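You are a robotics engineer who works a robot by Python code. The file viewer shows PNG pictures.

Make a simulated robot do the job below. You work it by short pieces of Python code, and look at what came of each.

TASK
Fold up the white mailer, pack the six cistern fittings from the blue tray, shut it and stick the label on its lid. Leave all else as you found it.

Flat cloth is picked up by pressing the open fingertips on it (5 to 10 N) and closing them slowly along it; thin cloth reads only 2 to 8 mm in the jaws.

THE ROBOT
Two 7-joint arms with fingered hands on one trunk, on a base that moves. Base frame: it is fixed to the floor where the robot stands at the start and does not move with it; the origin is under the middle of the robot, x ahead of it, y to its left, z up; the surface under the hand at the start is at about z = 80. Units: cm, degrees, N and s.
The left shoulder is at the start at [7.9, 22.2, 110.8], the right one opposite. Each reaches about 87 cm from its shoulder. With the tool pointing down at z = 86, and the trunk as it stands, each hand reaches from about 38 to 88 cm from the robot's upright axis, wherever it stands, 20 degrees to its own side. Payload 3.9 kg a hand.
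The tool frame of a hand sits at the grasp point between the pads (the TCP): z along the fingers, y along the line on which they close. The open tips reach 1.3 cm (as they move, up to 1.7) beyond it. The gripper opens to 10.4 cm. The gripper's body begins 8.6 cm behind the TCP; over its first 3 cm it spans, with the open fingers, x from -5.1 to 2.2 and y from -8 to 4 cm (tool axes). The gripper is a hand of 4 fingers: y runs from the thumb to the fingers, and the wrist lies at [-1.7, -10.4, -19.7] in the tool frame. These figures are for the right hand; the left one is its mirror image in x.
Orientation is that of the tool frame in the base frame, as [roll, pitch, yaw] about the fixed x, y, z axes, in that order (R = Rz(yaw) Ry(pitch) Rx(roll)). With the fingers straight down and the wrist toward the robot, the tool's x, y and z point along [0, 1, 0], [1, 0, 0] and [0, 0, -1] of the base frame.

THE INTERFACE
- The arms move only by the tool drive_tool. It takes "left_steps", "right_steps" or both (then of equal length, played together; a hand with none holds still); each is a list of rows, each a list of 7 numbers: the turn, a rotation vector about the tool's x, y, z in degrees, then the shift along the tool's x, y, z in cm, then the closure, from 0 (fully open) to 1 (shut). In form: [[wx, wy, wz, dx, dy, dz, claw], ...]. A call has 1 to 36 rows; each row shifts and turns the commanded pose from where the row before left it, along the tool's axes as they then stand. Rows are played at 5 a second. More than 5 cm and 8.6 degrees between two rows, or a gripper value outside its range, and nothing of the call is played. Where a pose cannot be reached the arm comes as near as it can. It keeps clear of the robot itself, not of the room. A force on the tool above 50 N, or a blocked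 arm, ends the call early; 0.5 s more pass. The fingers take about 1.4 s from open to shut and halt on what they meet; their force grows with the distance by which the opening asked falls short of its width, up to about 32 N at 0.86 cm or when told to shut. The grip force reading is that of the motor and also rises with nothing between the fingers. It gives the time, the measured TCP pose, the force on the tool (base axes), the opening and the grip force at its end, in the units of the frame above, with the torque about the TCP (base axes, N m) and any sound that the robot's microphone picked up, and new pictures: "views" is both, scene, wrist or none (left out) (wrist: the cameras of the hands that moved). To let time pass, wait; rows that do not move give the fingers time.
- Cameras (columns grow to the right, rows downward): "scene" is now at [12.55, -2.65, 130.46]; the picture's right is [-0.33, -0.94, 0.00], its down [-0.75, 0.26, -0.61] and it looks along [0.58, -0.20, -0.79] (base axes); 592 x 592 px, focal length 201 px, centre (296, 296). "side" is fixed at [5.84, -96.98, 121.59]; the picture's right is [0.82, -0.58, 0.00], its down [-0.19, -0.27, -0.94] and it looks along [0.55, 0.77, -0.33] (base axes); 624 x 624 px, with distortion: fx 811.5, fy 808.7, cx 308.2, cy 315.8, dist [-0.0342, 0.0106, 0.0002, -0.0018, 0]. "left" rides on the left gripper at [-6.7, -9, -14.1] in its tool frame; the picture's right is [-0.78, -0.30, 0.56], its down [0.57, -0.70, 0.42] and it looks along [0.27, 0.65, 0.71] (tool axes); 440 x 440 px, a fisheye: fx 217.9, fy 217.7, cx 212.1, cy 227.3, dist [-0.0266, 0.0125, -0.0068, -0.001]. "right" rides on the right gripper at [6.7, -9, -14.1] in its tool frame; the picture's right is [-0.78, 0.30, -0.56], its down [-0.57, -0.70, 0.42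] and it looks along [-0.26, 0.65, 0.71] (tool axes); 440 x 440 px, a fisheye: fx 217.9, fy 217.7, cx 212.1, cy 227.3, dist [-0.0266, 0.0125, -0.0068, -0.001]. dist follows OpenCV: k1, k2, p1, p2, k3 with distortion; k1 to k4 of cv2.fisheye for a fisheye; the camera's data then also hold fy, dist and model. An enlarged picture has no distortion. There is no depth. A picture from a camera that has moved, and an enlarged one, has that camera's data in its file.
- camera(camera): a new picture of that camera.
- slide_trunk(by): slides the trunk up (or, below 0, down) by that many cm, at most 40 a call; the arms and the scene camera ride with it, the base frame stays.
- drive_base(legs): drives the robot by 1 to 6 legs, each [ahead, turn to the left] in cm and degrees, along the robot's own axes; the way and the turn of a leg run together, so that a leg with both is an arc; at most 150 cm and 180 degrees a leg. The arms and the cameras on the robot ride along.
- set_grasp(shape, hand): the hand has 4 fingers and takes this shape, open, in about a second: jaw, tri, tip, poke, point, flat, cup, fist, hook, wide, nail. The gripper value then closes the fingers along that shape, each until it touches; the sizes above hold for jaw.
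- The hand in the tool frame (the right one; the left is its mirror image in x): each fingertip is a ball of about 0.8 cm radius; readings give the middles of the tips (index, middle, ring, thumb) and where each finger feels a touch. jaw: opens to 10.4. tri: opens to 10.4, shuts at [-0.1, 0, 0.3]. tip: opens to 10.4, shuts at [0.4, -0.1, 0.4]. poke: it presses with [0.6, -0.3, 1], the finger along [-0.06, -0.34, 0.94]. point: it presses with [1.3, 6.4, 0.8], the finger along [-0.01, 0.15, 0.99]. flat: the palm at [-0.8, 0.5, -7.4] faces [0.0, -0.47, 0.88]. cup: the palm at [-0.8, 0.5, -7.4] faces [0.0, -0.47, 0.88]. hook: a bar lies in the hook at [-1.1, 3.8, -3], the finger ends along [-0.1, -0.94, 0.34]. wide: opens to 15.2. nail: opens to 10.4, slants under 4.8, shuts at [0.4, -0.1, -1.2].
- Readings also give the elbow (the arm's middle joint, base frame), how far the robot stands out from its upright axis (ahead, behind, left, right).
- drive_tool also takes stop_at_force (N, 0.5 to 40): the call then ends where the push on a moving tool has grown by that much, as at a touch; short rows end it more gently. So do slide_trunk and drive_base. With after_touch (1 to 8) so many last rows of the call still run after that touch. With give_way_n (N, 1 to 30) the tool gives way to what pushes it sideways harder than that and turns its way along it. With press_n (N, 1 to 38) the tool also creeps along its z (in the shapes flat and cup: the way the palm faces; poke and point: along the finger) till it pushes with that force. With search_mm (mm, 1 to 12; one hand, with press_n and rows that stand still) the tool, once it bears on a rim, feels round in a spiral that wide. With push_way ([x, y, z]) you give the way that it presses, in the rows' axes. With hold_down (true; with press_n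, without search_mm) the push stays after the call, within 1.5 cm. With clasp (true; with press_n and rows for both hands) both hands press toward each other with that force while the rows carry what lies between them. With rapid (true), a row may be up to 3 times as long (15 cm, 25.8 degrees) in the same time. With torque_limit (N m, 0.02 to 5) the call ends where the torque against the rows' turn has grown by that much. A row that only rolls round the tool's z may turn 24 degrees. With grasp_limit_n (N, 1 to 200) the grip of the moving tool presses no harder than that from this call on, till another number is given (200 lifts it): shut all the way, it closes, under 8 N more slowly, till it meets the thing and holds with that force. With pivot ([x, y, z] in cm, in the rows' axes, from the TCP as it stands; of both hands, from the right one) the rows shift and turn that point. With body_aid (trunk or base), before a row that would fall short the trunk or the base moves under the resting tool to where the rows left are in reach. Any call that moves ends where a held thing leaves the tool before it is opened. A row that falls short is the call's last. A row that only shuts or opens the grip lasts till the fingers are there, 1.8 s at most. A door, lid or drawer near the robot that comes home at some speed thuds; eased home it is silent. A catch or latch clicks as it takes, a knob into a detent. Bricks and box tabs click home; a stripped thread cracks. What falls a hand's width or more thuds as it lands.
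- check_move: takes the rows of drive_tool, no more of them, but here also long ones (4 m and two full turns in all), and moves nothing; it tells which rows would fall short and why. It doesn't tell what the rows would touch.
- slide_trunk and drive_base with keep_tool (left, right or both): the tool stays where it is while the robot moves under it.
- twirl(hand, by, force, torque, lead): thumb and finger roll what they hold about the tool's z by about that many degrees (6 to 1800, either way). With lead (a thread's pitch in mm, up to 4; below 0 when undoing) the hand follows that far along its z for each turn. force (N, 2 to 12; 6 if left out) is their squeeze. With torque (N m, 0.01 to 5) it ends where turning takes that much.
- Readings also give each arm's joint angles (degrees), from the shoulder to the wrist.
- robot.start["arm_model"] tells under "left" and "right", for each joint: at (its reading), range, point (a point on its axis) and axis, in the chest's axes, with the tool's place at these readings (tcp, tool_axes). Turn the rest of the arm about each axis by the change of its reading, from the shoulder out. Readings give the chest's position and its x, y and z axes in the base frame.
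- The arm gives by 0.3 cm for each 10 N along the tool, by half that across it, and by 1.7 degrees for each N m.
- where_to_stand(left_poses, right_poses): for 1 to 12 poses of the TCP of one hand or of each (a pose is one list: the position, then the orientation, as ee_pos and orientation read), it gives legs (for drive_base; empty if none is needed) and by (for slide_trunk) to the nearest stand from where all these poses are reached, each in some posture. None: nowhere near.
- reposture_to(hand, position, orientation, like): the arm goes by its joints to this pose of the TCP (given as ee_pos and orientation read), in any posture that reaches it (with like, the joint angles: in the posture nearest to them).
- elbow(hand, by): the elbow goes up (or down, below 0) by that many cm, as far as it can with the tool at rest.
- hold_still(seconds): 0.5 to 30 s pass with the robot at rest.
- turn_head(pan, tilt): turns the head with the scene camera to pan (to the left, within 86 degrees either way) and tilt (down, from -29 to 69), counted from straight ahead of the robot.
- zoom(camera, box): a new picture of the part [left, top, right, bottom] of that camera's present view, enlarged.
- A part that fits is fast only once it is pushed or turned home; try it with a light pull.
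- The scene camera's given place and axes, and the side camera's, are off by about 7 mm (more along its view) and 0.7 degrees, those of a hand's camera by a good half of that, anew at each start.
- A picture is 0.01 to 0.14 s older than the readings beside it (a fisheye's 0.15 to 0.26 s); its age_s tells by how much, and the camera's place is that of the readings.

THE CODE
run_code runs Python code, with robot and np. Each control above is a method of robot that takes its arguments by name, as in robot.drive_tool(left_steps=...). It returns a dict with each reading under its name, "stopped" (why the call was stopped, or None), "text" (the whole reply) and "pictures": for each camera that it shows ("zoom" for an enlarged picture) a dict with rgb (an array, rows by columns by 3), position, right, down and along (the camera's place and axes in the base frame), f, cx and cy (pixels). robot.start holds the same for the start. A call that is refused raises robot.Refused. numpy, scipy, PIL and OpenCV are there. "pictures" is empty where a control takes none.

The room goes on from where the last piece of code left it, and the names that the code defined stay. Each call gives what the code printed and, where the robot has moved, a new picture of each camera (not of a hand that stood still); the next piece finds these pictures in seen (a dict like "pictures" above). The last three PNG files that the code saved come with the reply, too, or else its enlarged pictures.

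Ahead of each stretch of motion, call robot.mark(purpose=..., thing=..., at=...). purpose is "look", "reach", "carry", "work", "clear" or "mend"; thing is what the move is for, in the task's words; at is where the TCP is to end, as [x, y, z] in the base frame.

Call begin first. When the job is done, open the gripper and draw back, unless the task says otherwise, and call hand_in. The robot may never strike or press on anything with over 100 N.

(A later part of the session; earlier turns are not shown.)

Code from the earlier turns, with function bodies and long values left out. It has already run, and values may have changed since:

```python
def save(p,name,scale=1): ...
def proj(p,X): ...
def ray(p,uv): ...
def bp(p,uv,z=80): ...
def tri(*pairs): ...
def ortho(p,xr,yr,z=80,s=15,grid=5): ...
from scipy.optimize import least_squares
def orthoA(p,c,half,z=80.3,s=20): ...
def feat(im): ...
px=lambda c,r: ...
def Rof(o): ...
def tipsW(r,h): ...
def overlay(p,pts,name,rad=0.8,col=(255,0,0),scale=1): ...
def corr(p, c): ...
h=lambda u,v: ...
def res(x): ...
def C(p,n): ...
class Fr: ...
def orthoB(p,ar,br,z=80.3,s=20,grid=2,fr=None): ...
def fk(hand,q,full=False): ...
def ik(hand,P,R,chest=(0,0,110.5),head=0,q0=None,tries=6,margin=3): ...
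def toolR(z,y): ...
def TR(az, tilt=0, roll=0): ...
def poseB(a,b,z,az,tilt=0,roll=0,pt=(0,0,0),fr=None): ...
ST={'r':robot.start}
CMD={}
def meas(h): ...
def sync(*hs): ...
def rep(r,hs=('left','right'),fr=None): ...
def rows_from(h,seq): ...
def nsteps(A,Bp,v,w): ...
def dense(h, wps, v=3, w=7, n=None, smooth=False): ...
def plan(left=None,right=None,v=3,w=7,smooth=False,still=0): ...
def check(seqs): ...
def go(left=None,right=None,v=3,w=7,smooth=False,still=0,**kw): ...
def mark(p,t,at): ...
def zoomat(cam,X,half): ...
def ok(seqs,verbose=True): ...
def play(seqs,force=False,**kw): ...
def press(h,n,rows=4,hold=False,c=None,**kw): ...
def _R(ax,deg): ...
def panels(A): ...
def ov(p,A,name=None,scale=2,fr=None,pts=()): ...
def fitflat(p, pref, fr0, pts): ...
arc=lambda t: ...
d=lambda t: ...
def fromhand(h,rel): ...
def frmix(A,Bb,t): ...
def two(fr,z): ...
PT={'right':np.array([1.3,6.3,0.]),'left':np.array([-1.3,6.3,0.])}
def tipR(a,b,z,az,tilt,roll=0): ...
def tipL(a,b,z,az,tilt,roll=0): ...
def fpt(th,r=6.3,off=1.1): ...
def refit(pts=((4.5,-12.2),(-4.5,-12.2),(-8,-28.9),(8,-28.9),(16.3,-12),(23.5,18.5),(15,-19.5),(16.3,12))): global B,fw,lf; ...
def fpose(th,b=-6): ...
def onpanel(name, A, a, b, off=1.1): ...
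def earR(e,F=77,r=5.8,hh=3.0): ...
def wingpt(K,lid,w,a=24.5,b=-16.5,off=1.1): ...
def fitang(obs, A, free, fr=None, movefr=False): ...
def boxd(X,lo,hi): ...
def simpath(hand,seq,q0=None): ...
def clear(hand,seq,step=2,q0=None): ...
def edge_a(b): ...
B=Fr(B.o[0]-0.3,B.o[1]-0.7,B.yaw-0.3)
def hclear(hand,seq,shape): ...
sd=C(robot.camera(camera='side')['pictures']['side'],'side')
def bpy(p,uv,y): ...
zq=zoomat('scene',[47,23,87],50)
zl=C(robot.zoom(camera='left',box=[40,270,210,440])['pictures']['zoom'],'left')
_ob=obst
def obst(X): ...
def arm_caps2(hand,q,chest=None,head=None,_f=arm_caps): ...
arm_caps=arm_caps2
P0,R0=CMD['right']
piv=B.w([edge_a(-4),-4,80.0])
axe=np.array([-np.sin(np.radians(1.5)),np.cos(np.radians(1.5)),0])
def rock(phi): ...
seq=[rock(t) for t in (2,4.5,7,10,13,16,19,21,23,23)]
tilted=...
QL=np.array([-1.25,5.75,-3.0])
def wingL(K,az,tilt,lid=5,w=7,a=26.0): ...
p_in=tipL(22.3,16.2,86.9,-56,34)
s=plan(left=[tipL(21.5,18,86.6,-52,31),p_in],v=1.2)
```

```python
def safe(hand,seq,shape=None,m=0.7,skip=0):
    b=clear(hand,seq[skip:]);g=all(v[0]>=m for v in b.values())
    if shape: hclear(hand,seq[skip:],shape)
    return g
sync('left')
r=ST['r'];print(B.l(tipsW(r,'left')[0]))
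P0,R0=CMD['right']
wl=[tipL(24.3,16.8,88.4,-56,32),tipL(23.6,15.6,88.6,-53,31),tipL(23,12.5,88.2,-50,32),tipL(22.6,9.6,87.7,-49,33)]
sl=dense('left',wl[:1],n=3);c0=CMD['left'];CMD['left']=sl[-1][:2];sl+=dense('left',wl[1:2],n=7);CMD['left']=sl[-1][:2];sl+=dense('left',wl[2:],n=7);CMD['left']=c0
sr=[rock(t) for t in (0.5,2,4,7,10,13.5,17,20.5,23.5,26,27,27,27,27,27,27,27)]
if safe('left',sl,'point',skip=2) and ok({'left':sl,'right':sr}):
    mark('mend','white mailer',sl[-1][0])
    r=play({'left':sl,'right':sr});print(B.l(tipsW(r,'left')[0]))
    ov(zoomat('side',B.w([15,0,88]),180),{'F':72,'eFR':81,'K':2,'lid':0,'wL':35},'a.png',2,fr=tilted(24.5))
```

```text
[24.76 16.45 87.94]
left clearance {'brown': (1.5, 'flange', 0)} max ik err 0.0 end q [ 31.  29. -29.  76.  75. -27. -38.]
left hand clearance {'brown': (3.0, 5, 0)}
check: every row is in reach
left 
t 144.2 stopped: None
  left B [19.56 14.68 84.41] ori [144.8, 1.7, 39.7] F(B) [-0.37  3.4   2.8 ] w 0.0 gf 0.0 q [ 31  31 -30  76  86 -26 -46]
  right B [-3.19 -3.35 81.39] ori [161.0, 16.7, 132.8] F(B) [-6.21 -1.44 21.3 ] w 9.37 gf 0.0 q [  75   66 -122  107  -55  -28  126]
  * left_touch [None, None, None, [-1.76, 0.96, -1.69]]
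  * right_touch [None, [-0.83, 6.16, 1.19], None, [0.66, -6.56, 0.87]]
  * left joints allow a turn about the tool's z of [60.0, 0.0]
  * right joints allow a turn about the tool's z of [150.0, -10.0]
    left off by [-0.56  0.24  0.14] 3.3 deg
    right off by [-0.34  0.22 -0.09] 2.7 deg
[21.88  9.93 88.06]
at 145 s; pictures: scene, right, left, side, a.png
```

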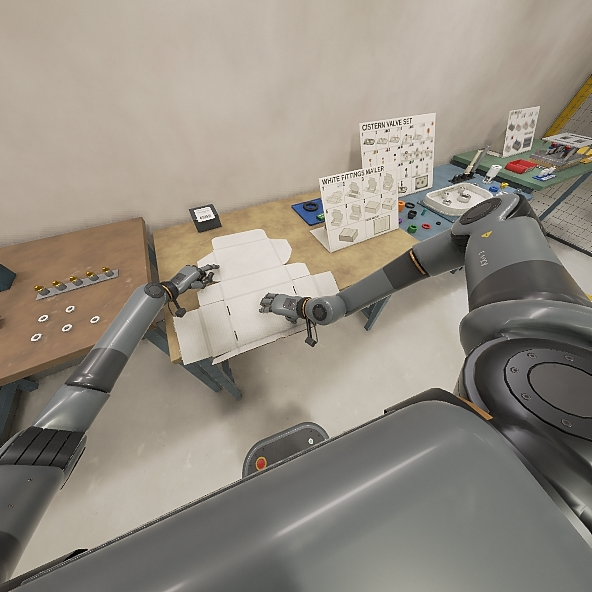

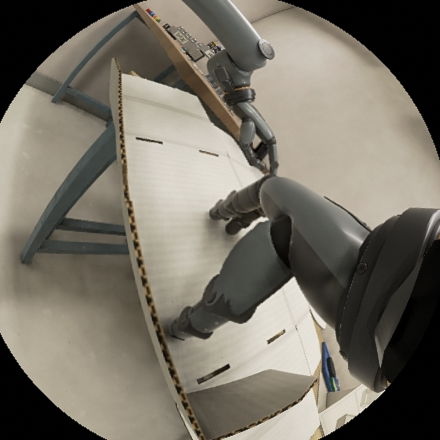

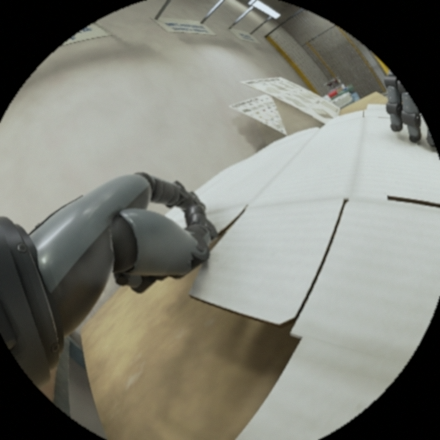

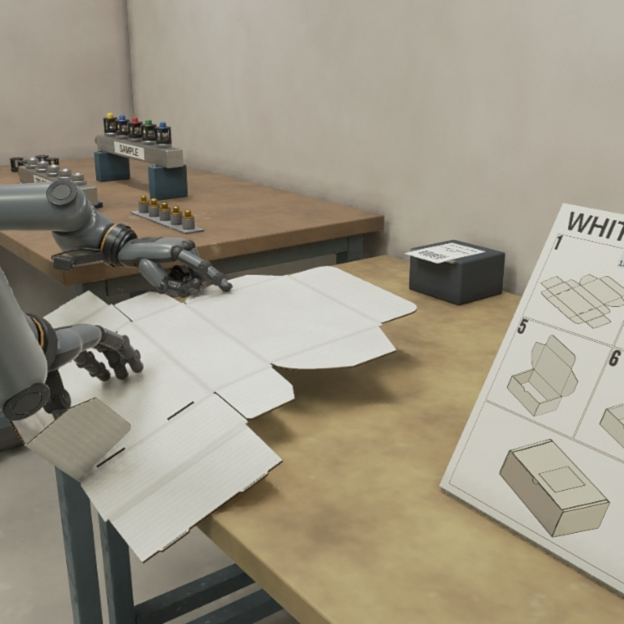

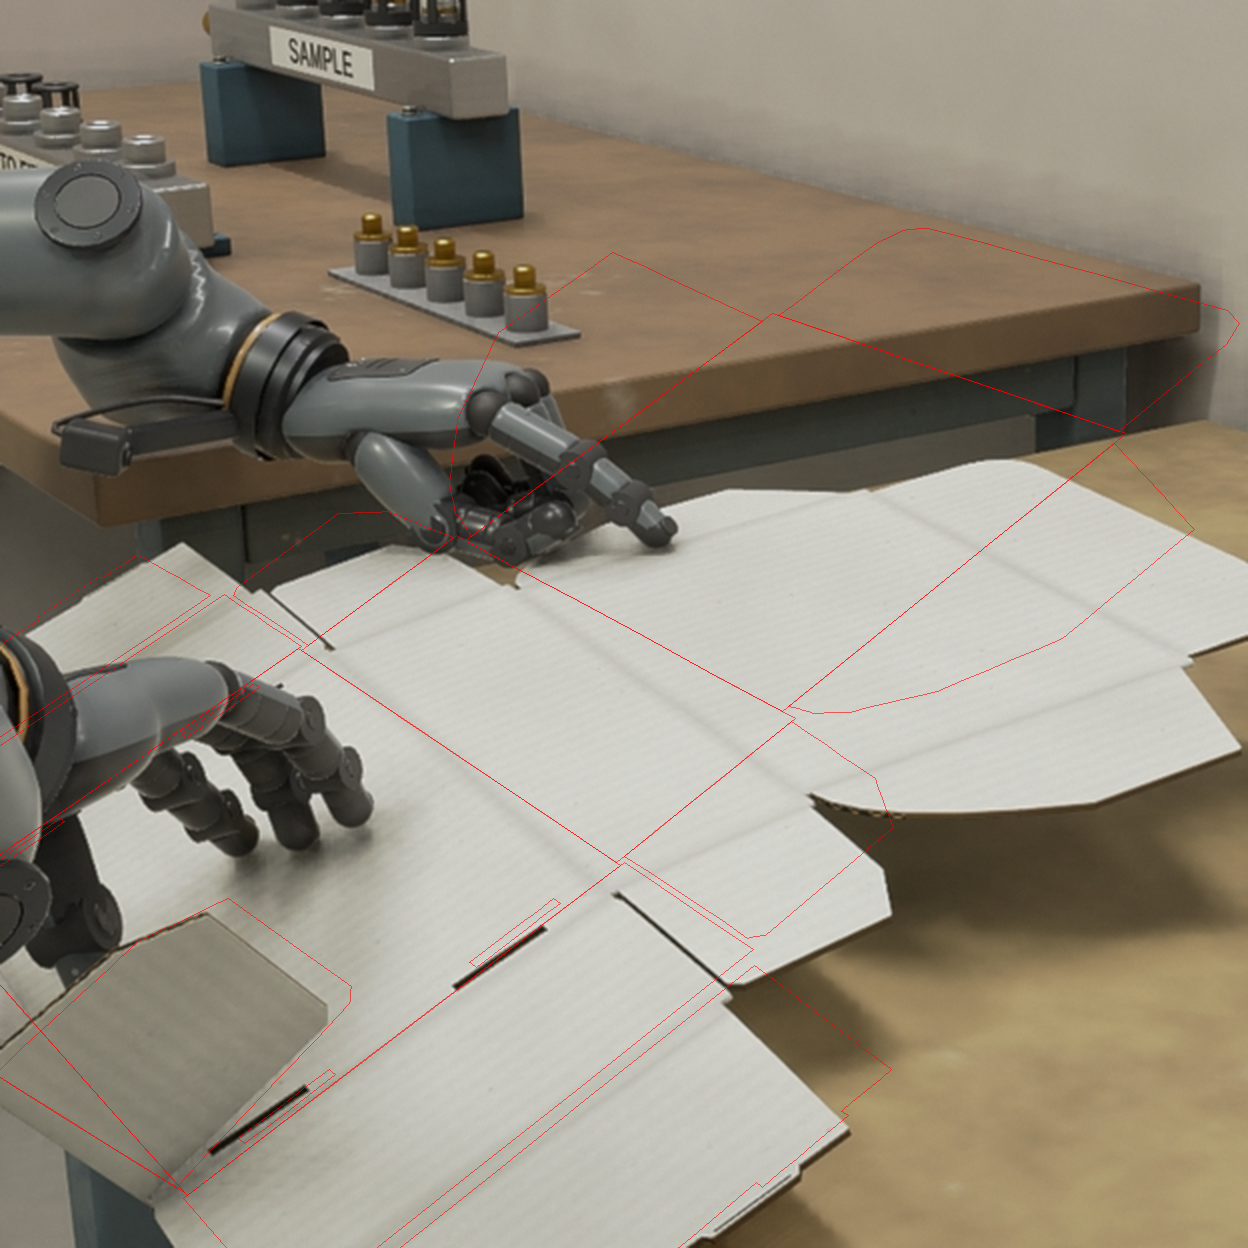

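```python
sync('left')
s=plan(left=[tipL(21,11,92,-49,30),tipL(20,16,93.8,-48,29),tipL(19.3,20,92.5,-48,29)],v=2.0,smooth=True)
if safe('left',s['left'],'point') and ok(s):
    mark('mend','white mailer',s['left'][-1][0]);r=play(s);sync('left')
    zA=zoomat('side',B.w([14,0,86]),200);zB=zoomat('scene',B.w([10,0,85]),70)
    ov(zA,{'F':72,'eFR':81,'K':-2,'lid':0,'wL':5},'a.png',2,fr=tilted(24));ov(zB,{'F':72,'eFR':81,'K':-2,'lid':0,'wL':5},'b.png',2,fr=tilted(24))
    print(r['right_force'],r['right_touch'])
```

```text
left clearance {'brown': (3.9, 'wrist', 0)} max ik err 0.0 end q [ 22.  44. -21.  94.  75. -35. -29.]
left hand clearance {}
check: every row is in reach
left 
t 149.7 stopped: None
  left B [16.74 24.82 89.31] ori [151.3, -0.2, 42.6] F(B) [ 0.6  -0.21  0.  ] w 0.0 gf 0.1 q [ 24  48 -26  94  78 -32 -28]
  * right_touch [None, [-1.18, 6.27, 1.21], None, [0.39, -6.54, 0.8]]
  * left joints allow a turn about the tool's z of [160.0, -220.0]
    left off by [ 0.16 -0.14 -0.14] 0.4 deg
[-9.8, 0.9, 20.5] [None, [-1.18, 6.27, 1.21], None, [0.39, -6.54, 0.8]]
at 151 s; pictures: scene, left, side, a.png, b.png
```

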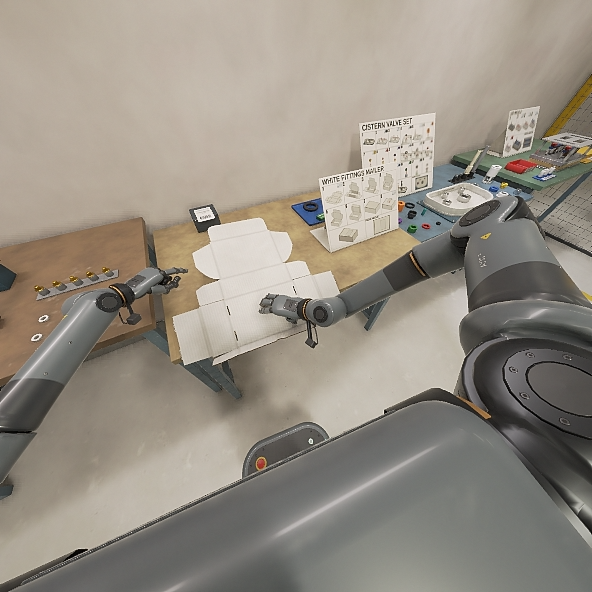

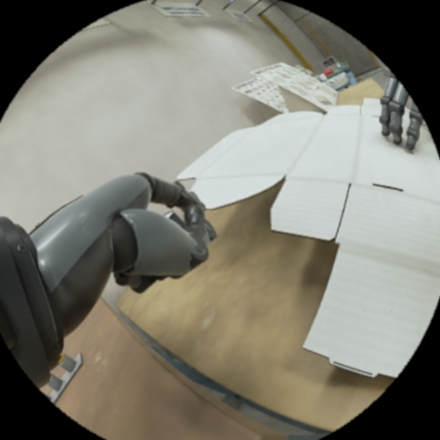

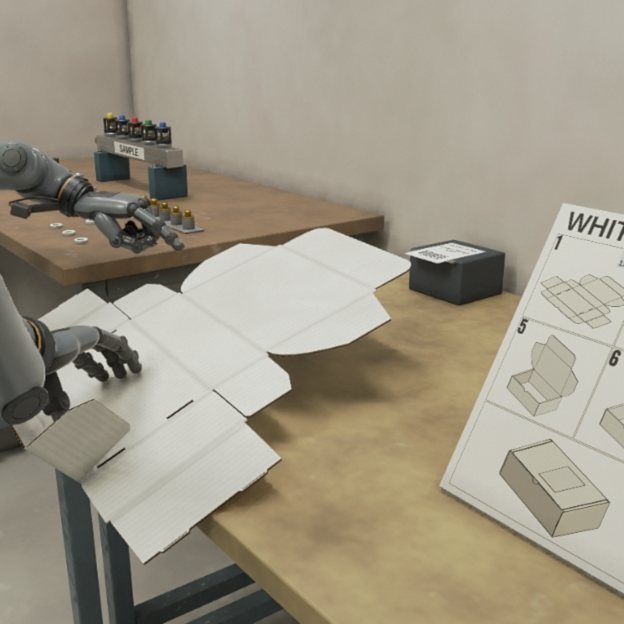

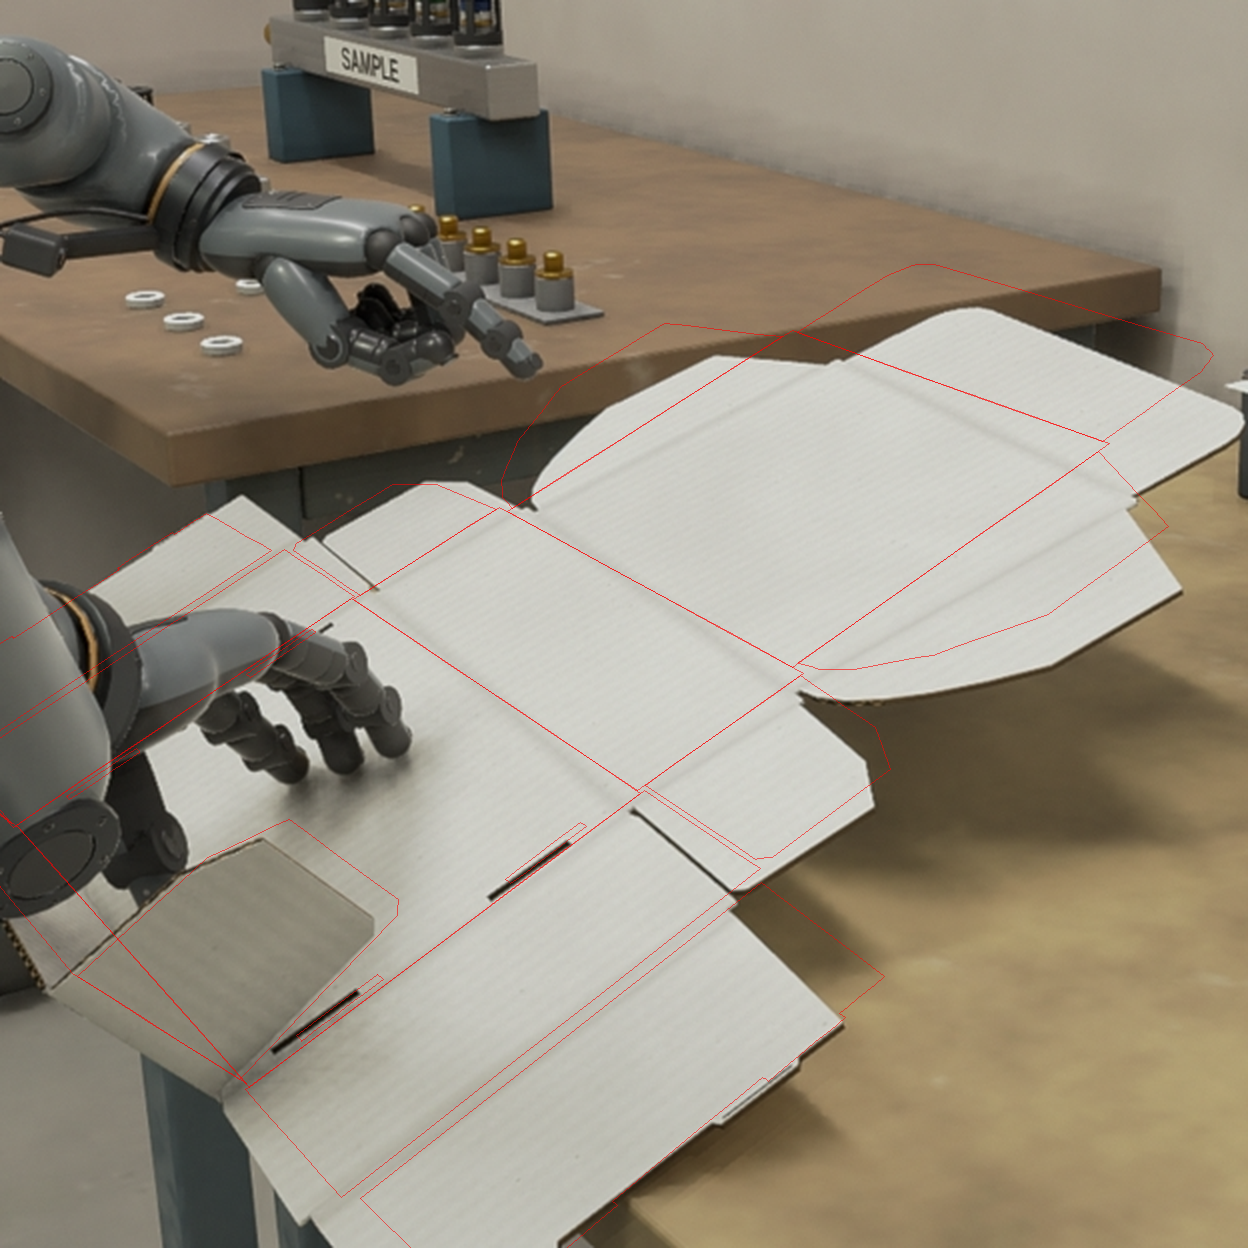

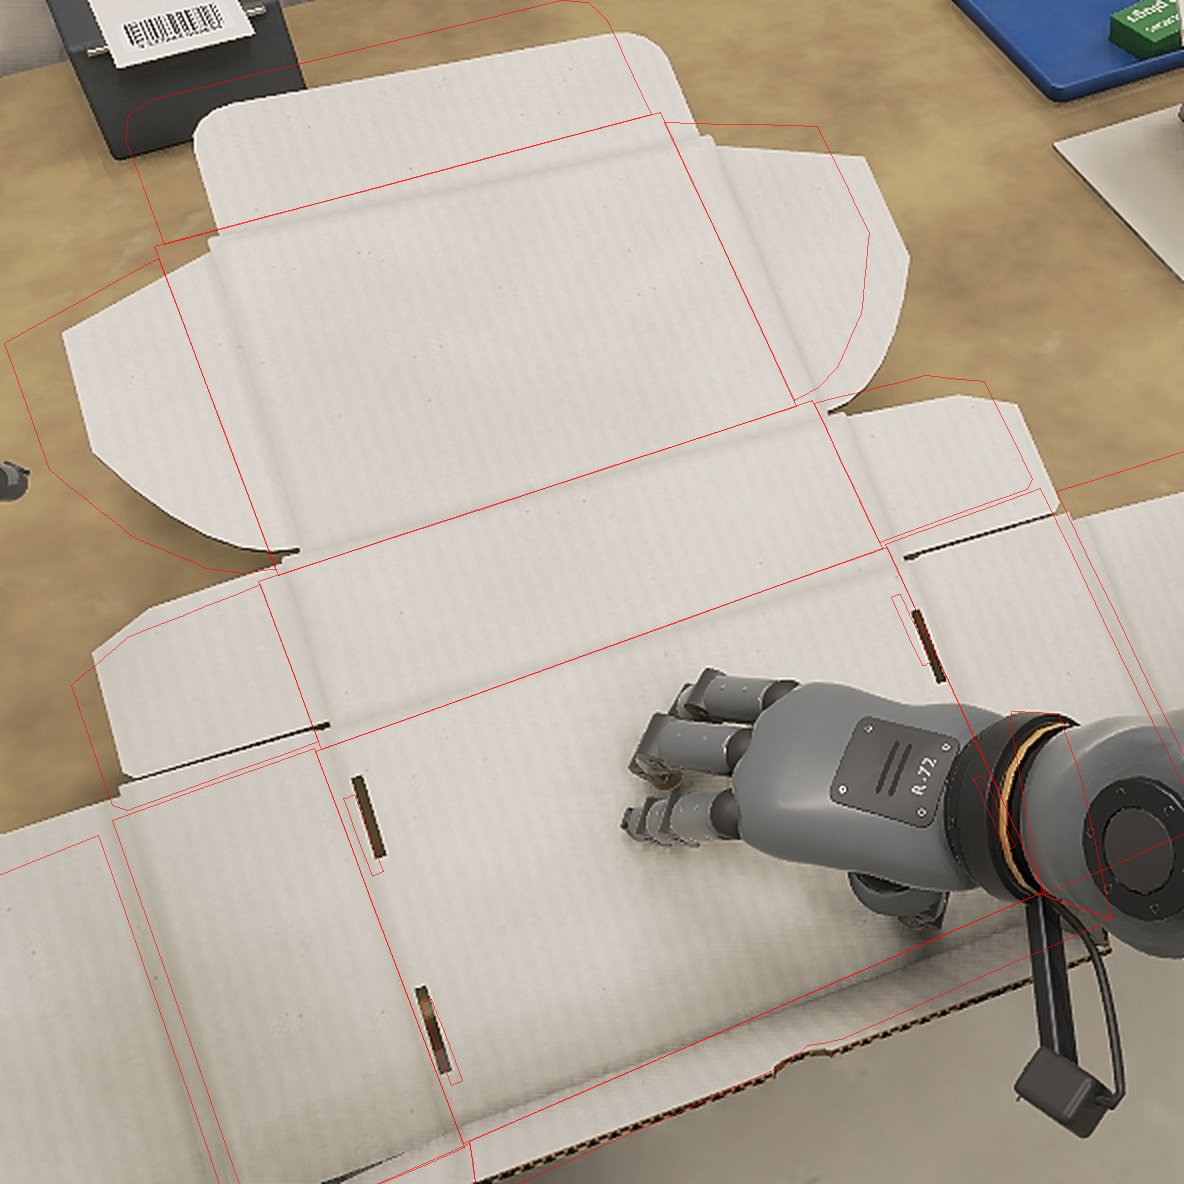

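```python
ob=[(zA,'wR',5,(1182,591)),(zA,'wR',4,(1052,665)),(zA,'wL',5,(716,356)),(zA,'wL',4,(606,408)),(zA,'eKR',3,(873,804)),(zA,'inR',10,(843,1025)),(zA,'inL',10,(243,495)),
(zB,'wL',5,(62,333)),(zB,'wL',4,(92,451)),(zB,'wR',5,(864,157)),(zB,'wR',4,(910,258)),(zB,'eKR',3,(1018,405)),(zB,'eKL',3,(92,655)),(zB,'base',2,(326,724)),(zB,'base',1,(908,556))]
def f(x):
    g=Fr(*x[:3]);Q=_R(-axe,x[3]);P=panels({'K':x[4],'lid':x[5],'wL':x[6]})[0]
    return np.concatenate([(proj(p,piv+(g.w(P[n][i])-piv)@Q.T)[0]-((np.array(uv)+.5)/2-.5))*90/p['f'] for p,n,i,uv in ob])
so=least_squares(f,[*B.o[:2],B.yaw,24,-3,0,0]);print(so.x,np.abs(so.fun).max())
Bold=B;B=Fr(*so.x[:3]);fw=B.R[:,0];lf=B.R[:,1];phi=so.x[3]
P=panels({'K':so.x[4],'lid':so.x[5],'wL':so.x[6]})[0];print(B.l(tilted(phi).w(P['wL'])),B.l(tilted(phi).w(P['eKL'])),B.l(tipsW(ST['r'],'left')),B.l(tipsW(ST['r'],'right')))
print([round(edge_a(b),2) for b in (-29,0,29)])
```

```text
[ 37.55 -10.35  -3.21  25.02  -5.55  -2.18  -0.83] 0.2511603647845321
[[14.8  11.61 88.06]
 [14.99 12.86 88.15]
 [15.65 14.16 88.38]
 [17.74 16.35 89.08]
 [21.46 18.49 90.27]
 [27.38 18.47 92.11]
 [29.7  11.57 92.67]] [[ 7.48 12.45 85.53]
 [ 7.42 19.99 85.79]
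 [ 7.79 20.44 85.94]
 [12.79 20.42 87.7 ]
 [13.95 17.86 88.01]
 [14.36 12.41 87.95]] [[18.22 21.19 92.32]
 [13.57 29.14 93.93]
 [14.5  30.77 94.25]
 [14.97 23.7  93.07]] [[-0.17  1.8  82.6 ]
 [ 1.4   0.3  83.22]
 [ 2.88 -1.38 84.21]
 [-6.37 -7.73 79.25]]
[np.float64(-0.47), np.float64(-2.86), np.float64(-5.25)]
at 151 s; pictures: none, as the robot has not moved
```

```python
s=plan(left=[tipL(19.3,20,89,-44,26),tipL(20,19,87.6,-44,26),tipL(21.8,16,87.4,-47,29),tipL(23.2,12.5,87.3,-50,32),tipL(23.6,9.3,87.2,-52,33)],v=1.3,w=5,smooth=True)
if safe('left',s['left'],'point') and ok(s):
    mark('mend','white mailer',s['left'][-1][0]);r=play(s);print(B.l(tipsW(r,'left')))
    ov(zoomat('side',B.w([15,0,88]),180),{'F':72,'eFR':81,'K':-2,'lid':0,'wL':40},'a.png',2,fr=tilted(25))
```

```text
left clearance {'table': (7.8, 'flange', 12), 'brown': (1.5, 'wrist', 10)} max ik err 0.0 end q [ 40.  25. -27.  60.  93. -35. -60.]
left hand clearance {'brown': (3.9, 5, 4)}
check: every row is in reach
left 
t 156.7 stopped: None
  left B [21.52 14.36 83.75] ori [146.9, 0.0, 35.0] F(B) [ 0.72 -0.26 -1.  ] w 9.62 gf 0.1 q [ 40  25 -28  60  94 -34 -60]
  * right_touch [None, [-1.32, 6.37, 1.21], None, [0.33, -6.56, 0.79]]
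  * left joints allow a turn about the tool's z of [20.0, -10.0]
    left off by [ 0.15  0.1  -0.02] 0.2 deg
[[23.7   9.45 87.23]
 [20.14 17.99 88.09]
 [21.27 19.5  88.37]
 [20.84 12.36 87.62]]
at 157 s; pictures: scene, left, side, a.png
```

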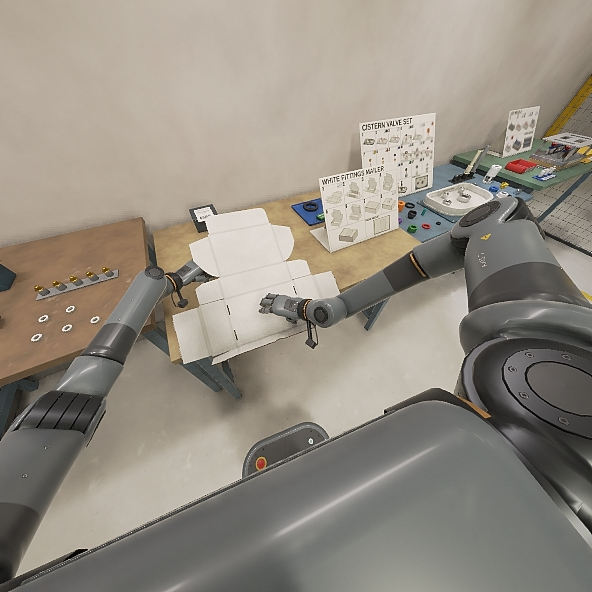

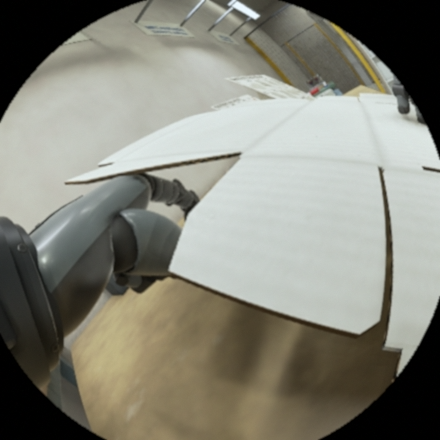

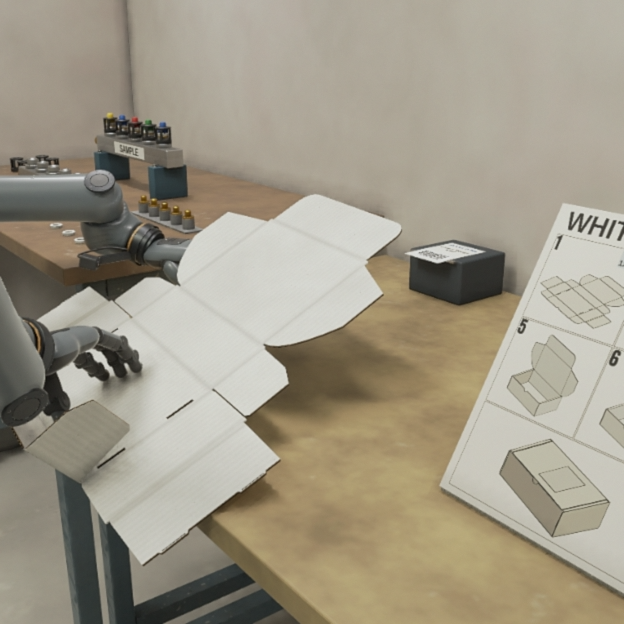

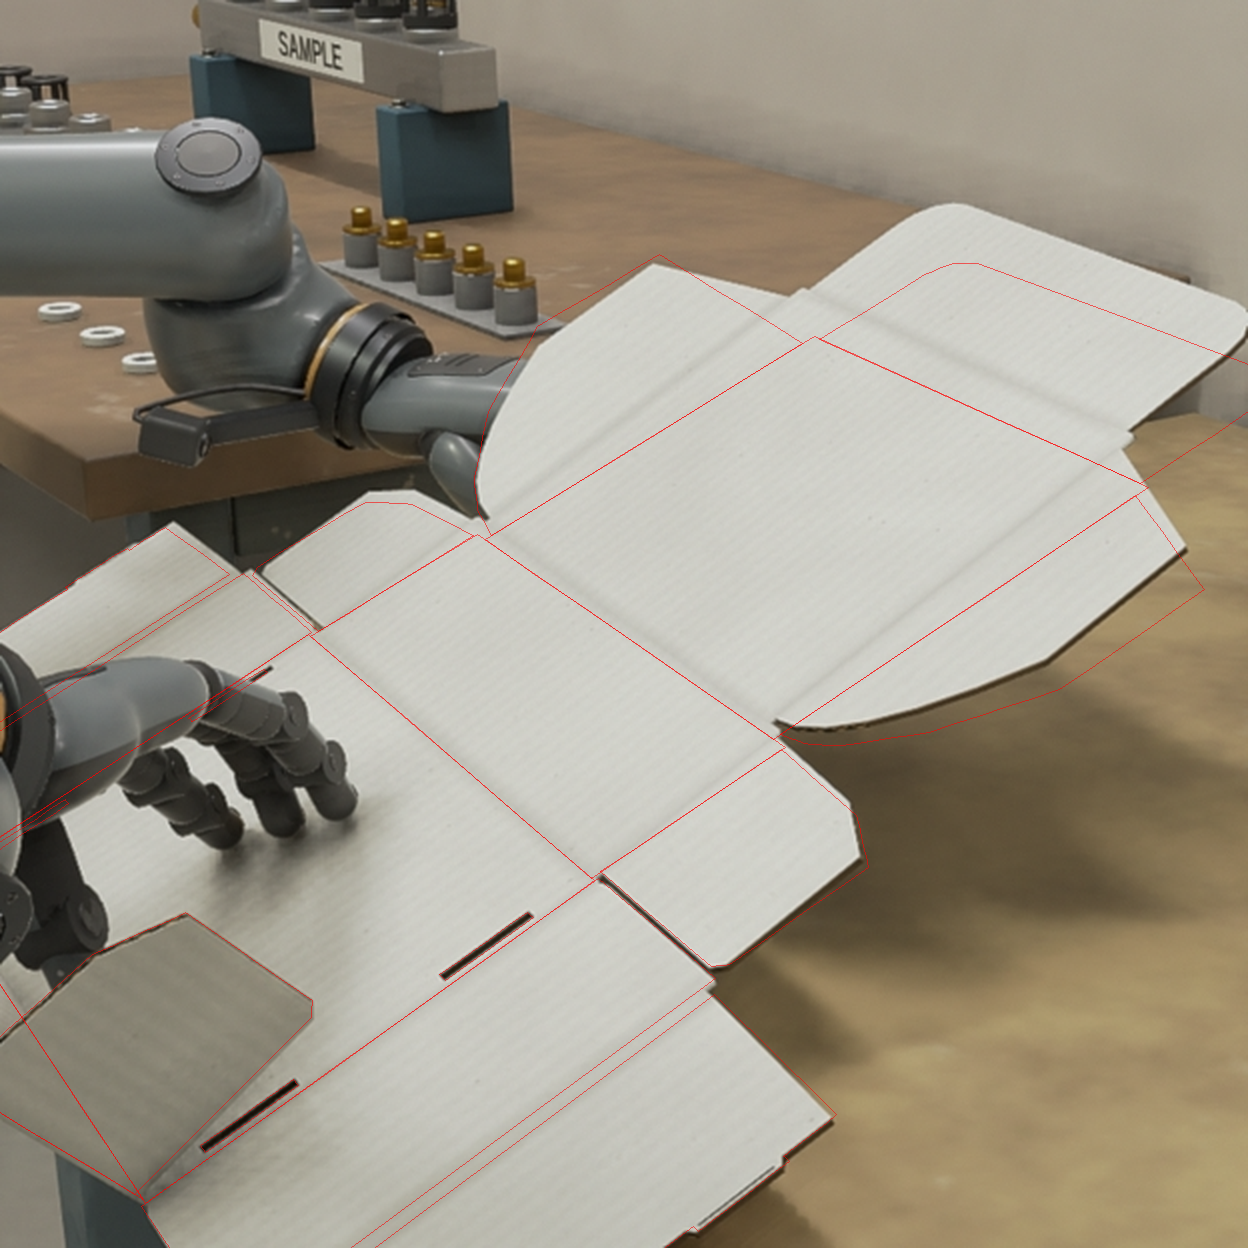

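```python
def lidL(K,az,tilt,lid=6,a=25.5,bb=11.75):
    T=panels({'K':K,'lid':lid})[1]['lid'];R=TR(B.yaw+az,tilt)
    E=B.w(T([a,bb,-1.3]));n=B.R@(T([a,bb,0])-T([a,bb,1.]))
    P=E-R@QL;off=(P+R@PT['left']-E)@n
    if off<-0.15: P=P+n*(-0.15-off)
    return P,R
KP=lambda K:lidL(K,np.interp(K,[35,55,80,100,140],[-54,-63,-76,-82,-82]),np.interp(K,[35,55,80,105,140],[35,43,48,42,24]))
for K in (38,50,65,80,102,120,140):
    P,R=KP(K);print(K,B.l(P+R@PT['left']),end=' ');clear('left',[(P,R)])
sr=[rock(t) for t in (25.5,23,20,17,14,11,8,5,2.5,0.5,0,0,0)]
c0=CMD['left'];sl=[(c0[0],c0[1],0)]*5+dense('left',[KP(40),KP(50)],n=8)
if safe('left',sl,'point') and ok({'left':sl,'right':sr}):
    mark('work','white mailer',sl[-1][0])
    r=play({'left':sl,'right':sr});print(B.l(tipsW(r,'right')))
    zA=zoomat('side',B.w([12,0,88]),200);ov(zA,{'F':72,'eFR':81,'K':50,'lid':6,'wL':30},'a.png',2)
```

```text
38 [23.36  9.9  88.48] left clearance {'brown': (1.0, 'wrist', 0)} max ik err 0.0 end q [ 42.  24. -22.  55. 100. -41. -71.]
50 [20.81  9.65 91.3 ] left clearance {'brown': (1.5, 'wrist', 0)} max ik err 0.0 end q [ 39.  24. -18.  60. 105. -47. -75.]
65 [16.84  9.4  93.96] left clearance {'brown': (2.3, 'wrist', 0)} max ik err 0.0 end q [ 36.  26. -15.  65. 109. -55. -78.]
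80 [12.28  9.22 95.52] left clearance {'brown': (2.5, 'wrist', 0)} max ik err 0.0 end q [ 33.  27. -14.  69. 114. -62. -80.]
102 [ 5.56  9.33 95.34] left clearance {'brown': (4.8, 'wrist', 0)} max ik err 0.0 end q [ 26.  35. -18.  86. 113. -62. -73.]
120 [ 1.08  9.62 93.67] left clearance {'brown': (7.4, 'wrist', 0)} max ik err 0.0 end q [ 21.  43. -22. 100. 108. -56. -63.]
140 [-3.34 10.04 90.54] left clearance {} max ik err 0.0 end q [ 18.  52. -28. 112.  98. -52. -52.]
left clearance {'table': (7.8, 'flange', 0), 'brown': (1.1, 'wrist', 8)} max ik err 0.0 end q [ 39.  25. -18.  60. 105. -47. -76.]
left hand clearance {}
check: every row is in reach
left 
t 162.6 stopped: None
  left B [19.65 14.49 87.1 ] ori [138.8, 0.0, 26.1] F(B) [ 1.34  1.18 -1.5 ] w 9.62 gf 0.0 q [ 39  24 -18  59 105 -47 -76]
  right B [-1.87 -3.36 81.31] ori [178.3, -1.1, 135.6] F(B) [-7.58 -2.43 22.4 ] w 9.16 gf 0.0 q [  82   62 -122   98  -42    3  132]
  * left_touch [[-2.07, 4.55, -5.83], None, None, None]
  * right_touch [None, [-1.52, 6.14, 1.16], None, [0.21, -6.28, 0.96]]
  * left joints allow a turn about the tool's z of [20.0, -20.0]
  * right joints allow a turn about the tool's z of [140.0, -360.0]
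    left off by [ 0.03  0.06 -0.07] 0.2 deg
    right off by [-0.03  0.22  0.02] 0.4 deg
[[ 1.15  1.88 81.14]
 [ 2.77  0.33 81.11]
 [ 4.65 -1.24 81.37]
 [-5.47 -7.71 81.07]]
at 163 s; pictures: scene, right, left, side, a.png
```

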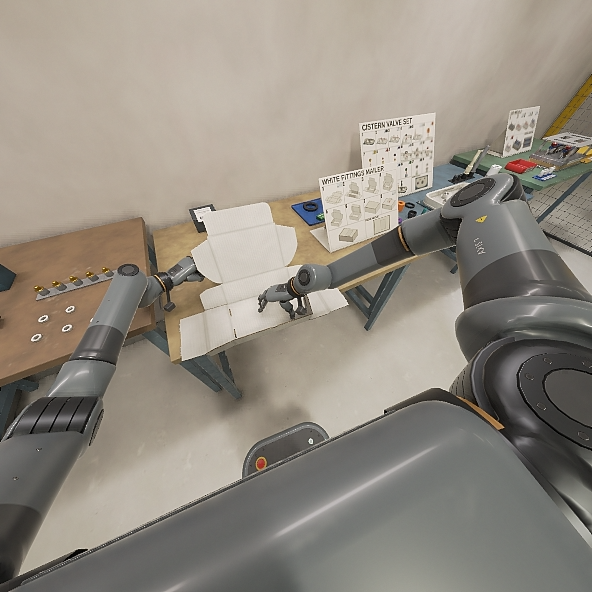

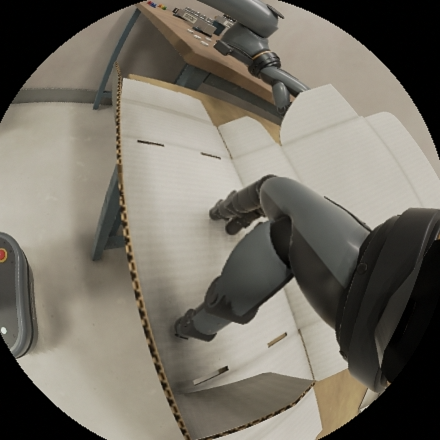

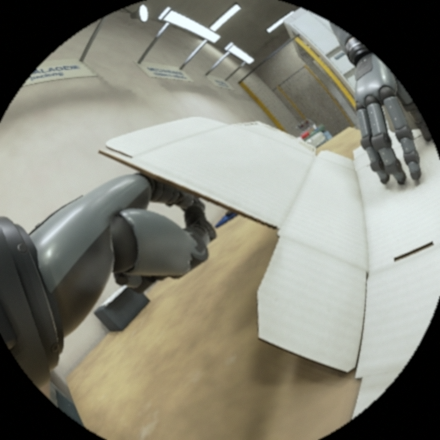

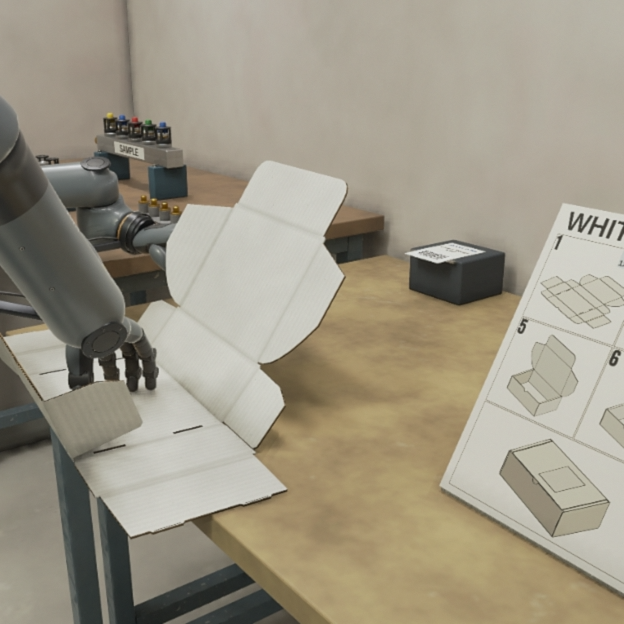

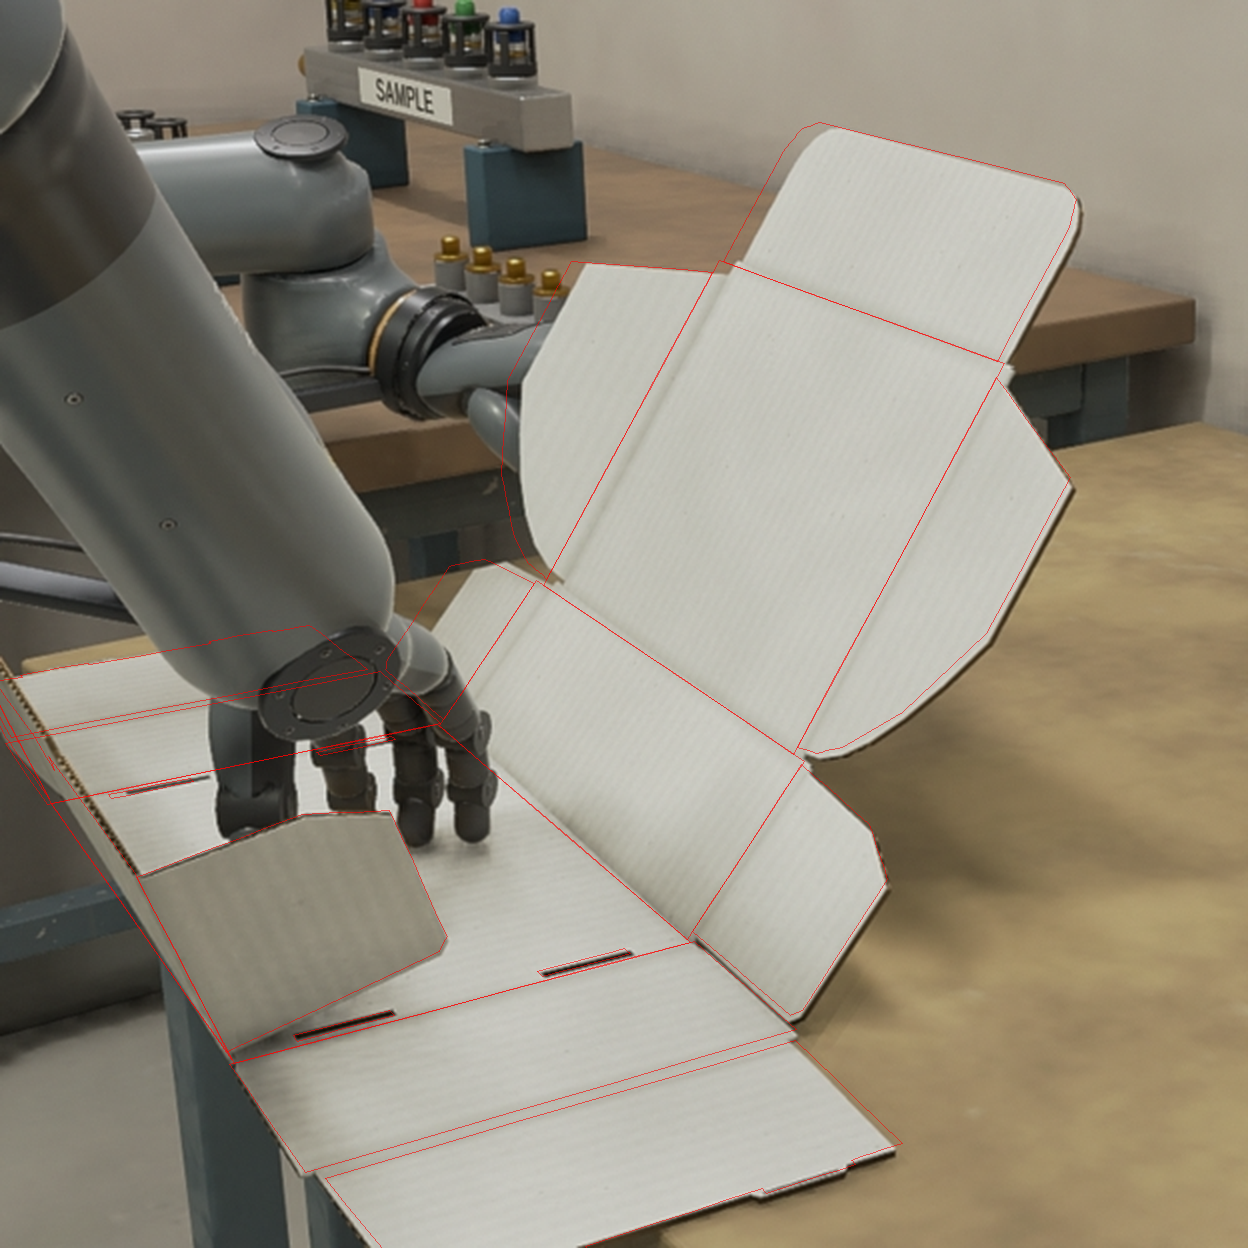

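```python
B=Fr(B.o[0]+0.1,B.o[1]-0.05,B.yaw-0.6);fw=B.R[:,0];lf=B.R[:,1]
s=plan(left=[KP(K) for K in (60,70,80,90,100)],v=1.6,w=6,still=2)
if safe('left',s['left'],'point') and ok(s):
    mark('work','white mailer',s['left'][-1][0]);r=play(s)
    zA=zoomat('side',B.w([6,0,93]),220);ov(zA,{'F':72,'eFR':81,'K':100,'lid':6,'wL':15},'a.png',2)
```

```text
left clearance {'brown': (1.8, 'wrist', 0)} max ik err 0.0 end q [ 28.  33. -17.  82. 113. -64. -74.]
left hand clearance {}
check: every row is in reach
left 
t 167.8 stopped: None
  left B [ 6.92 14.13 90.93] ori [136.5, -0.1, 4.5] F(B) [ 1.94  1.03 -0.3 ] w 9.62 gf 0.0 q [ 27  33 -17  82 113 -64 -74]
  * left_mean force [1.85, 0.31, -0.65]
  * left_touch [None, None, None, [-2.6, 0.85, -2.37]]
  * right_mean force [-0.59, 1.36, 19.55]
  * right_touch [None, [-1.45, 6.32, 1.21], None, [0.49, -6.45, 0.85]]
  * left joints allow a turn about the tool's z of [120.0, -40.0]
    left off by [ 0.18  0.09 -0.2 ] 0.4 deg
at 168 s; pictures: scene, right, left, side, a.png
```

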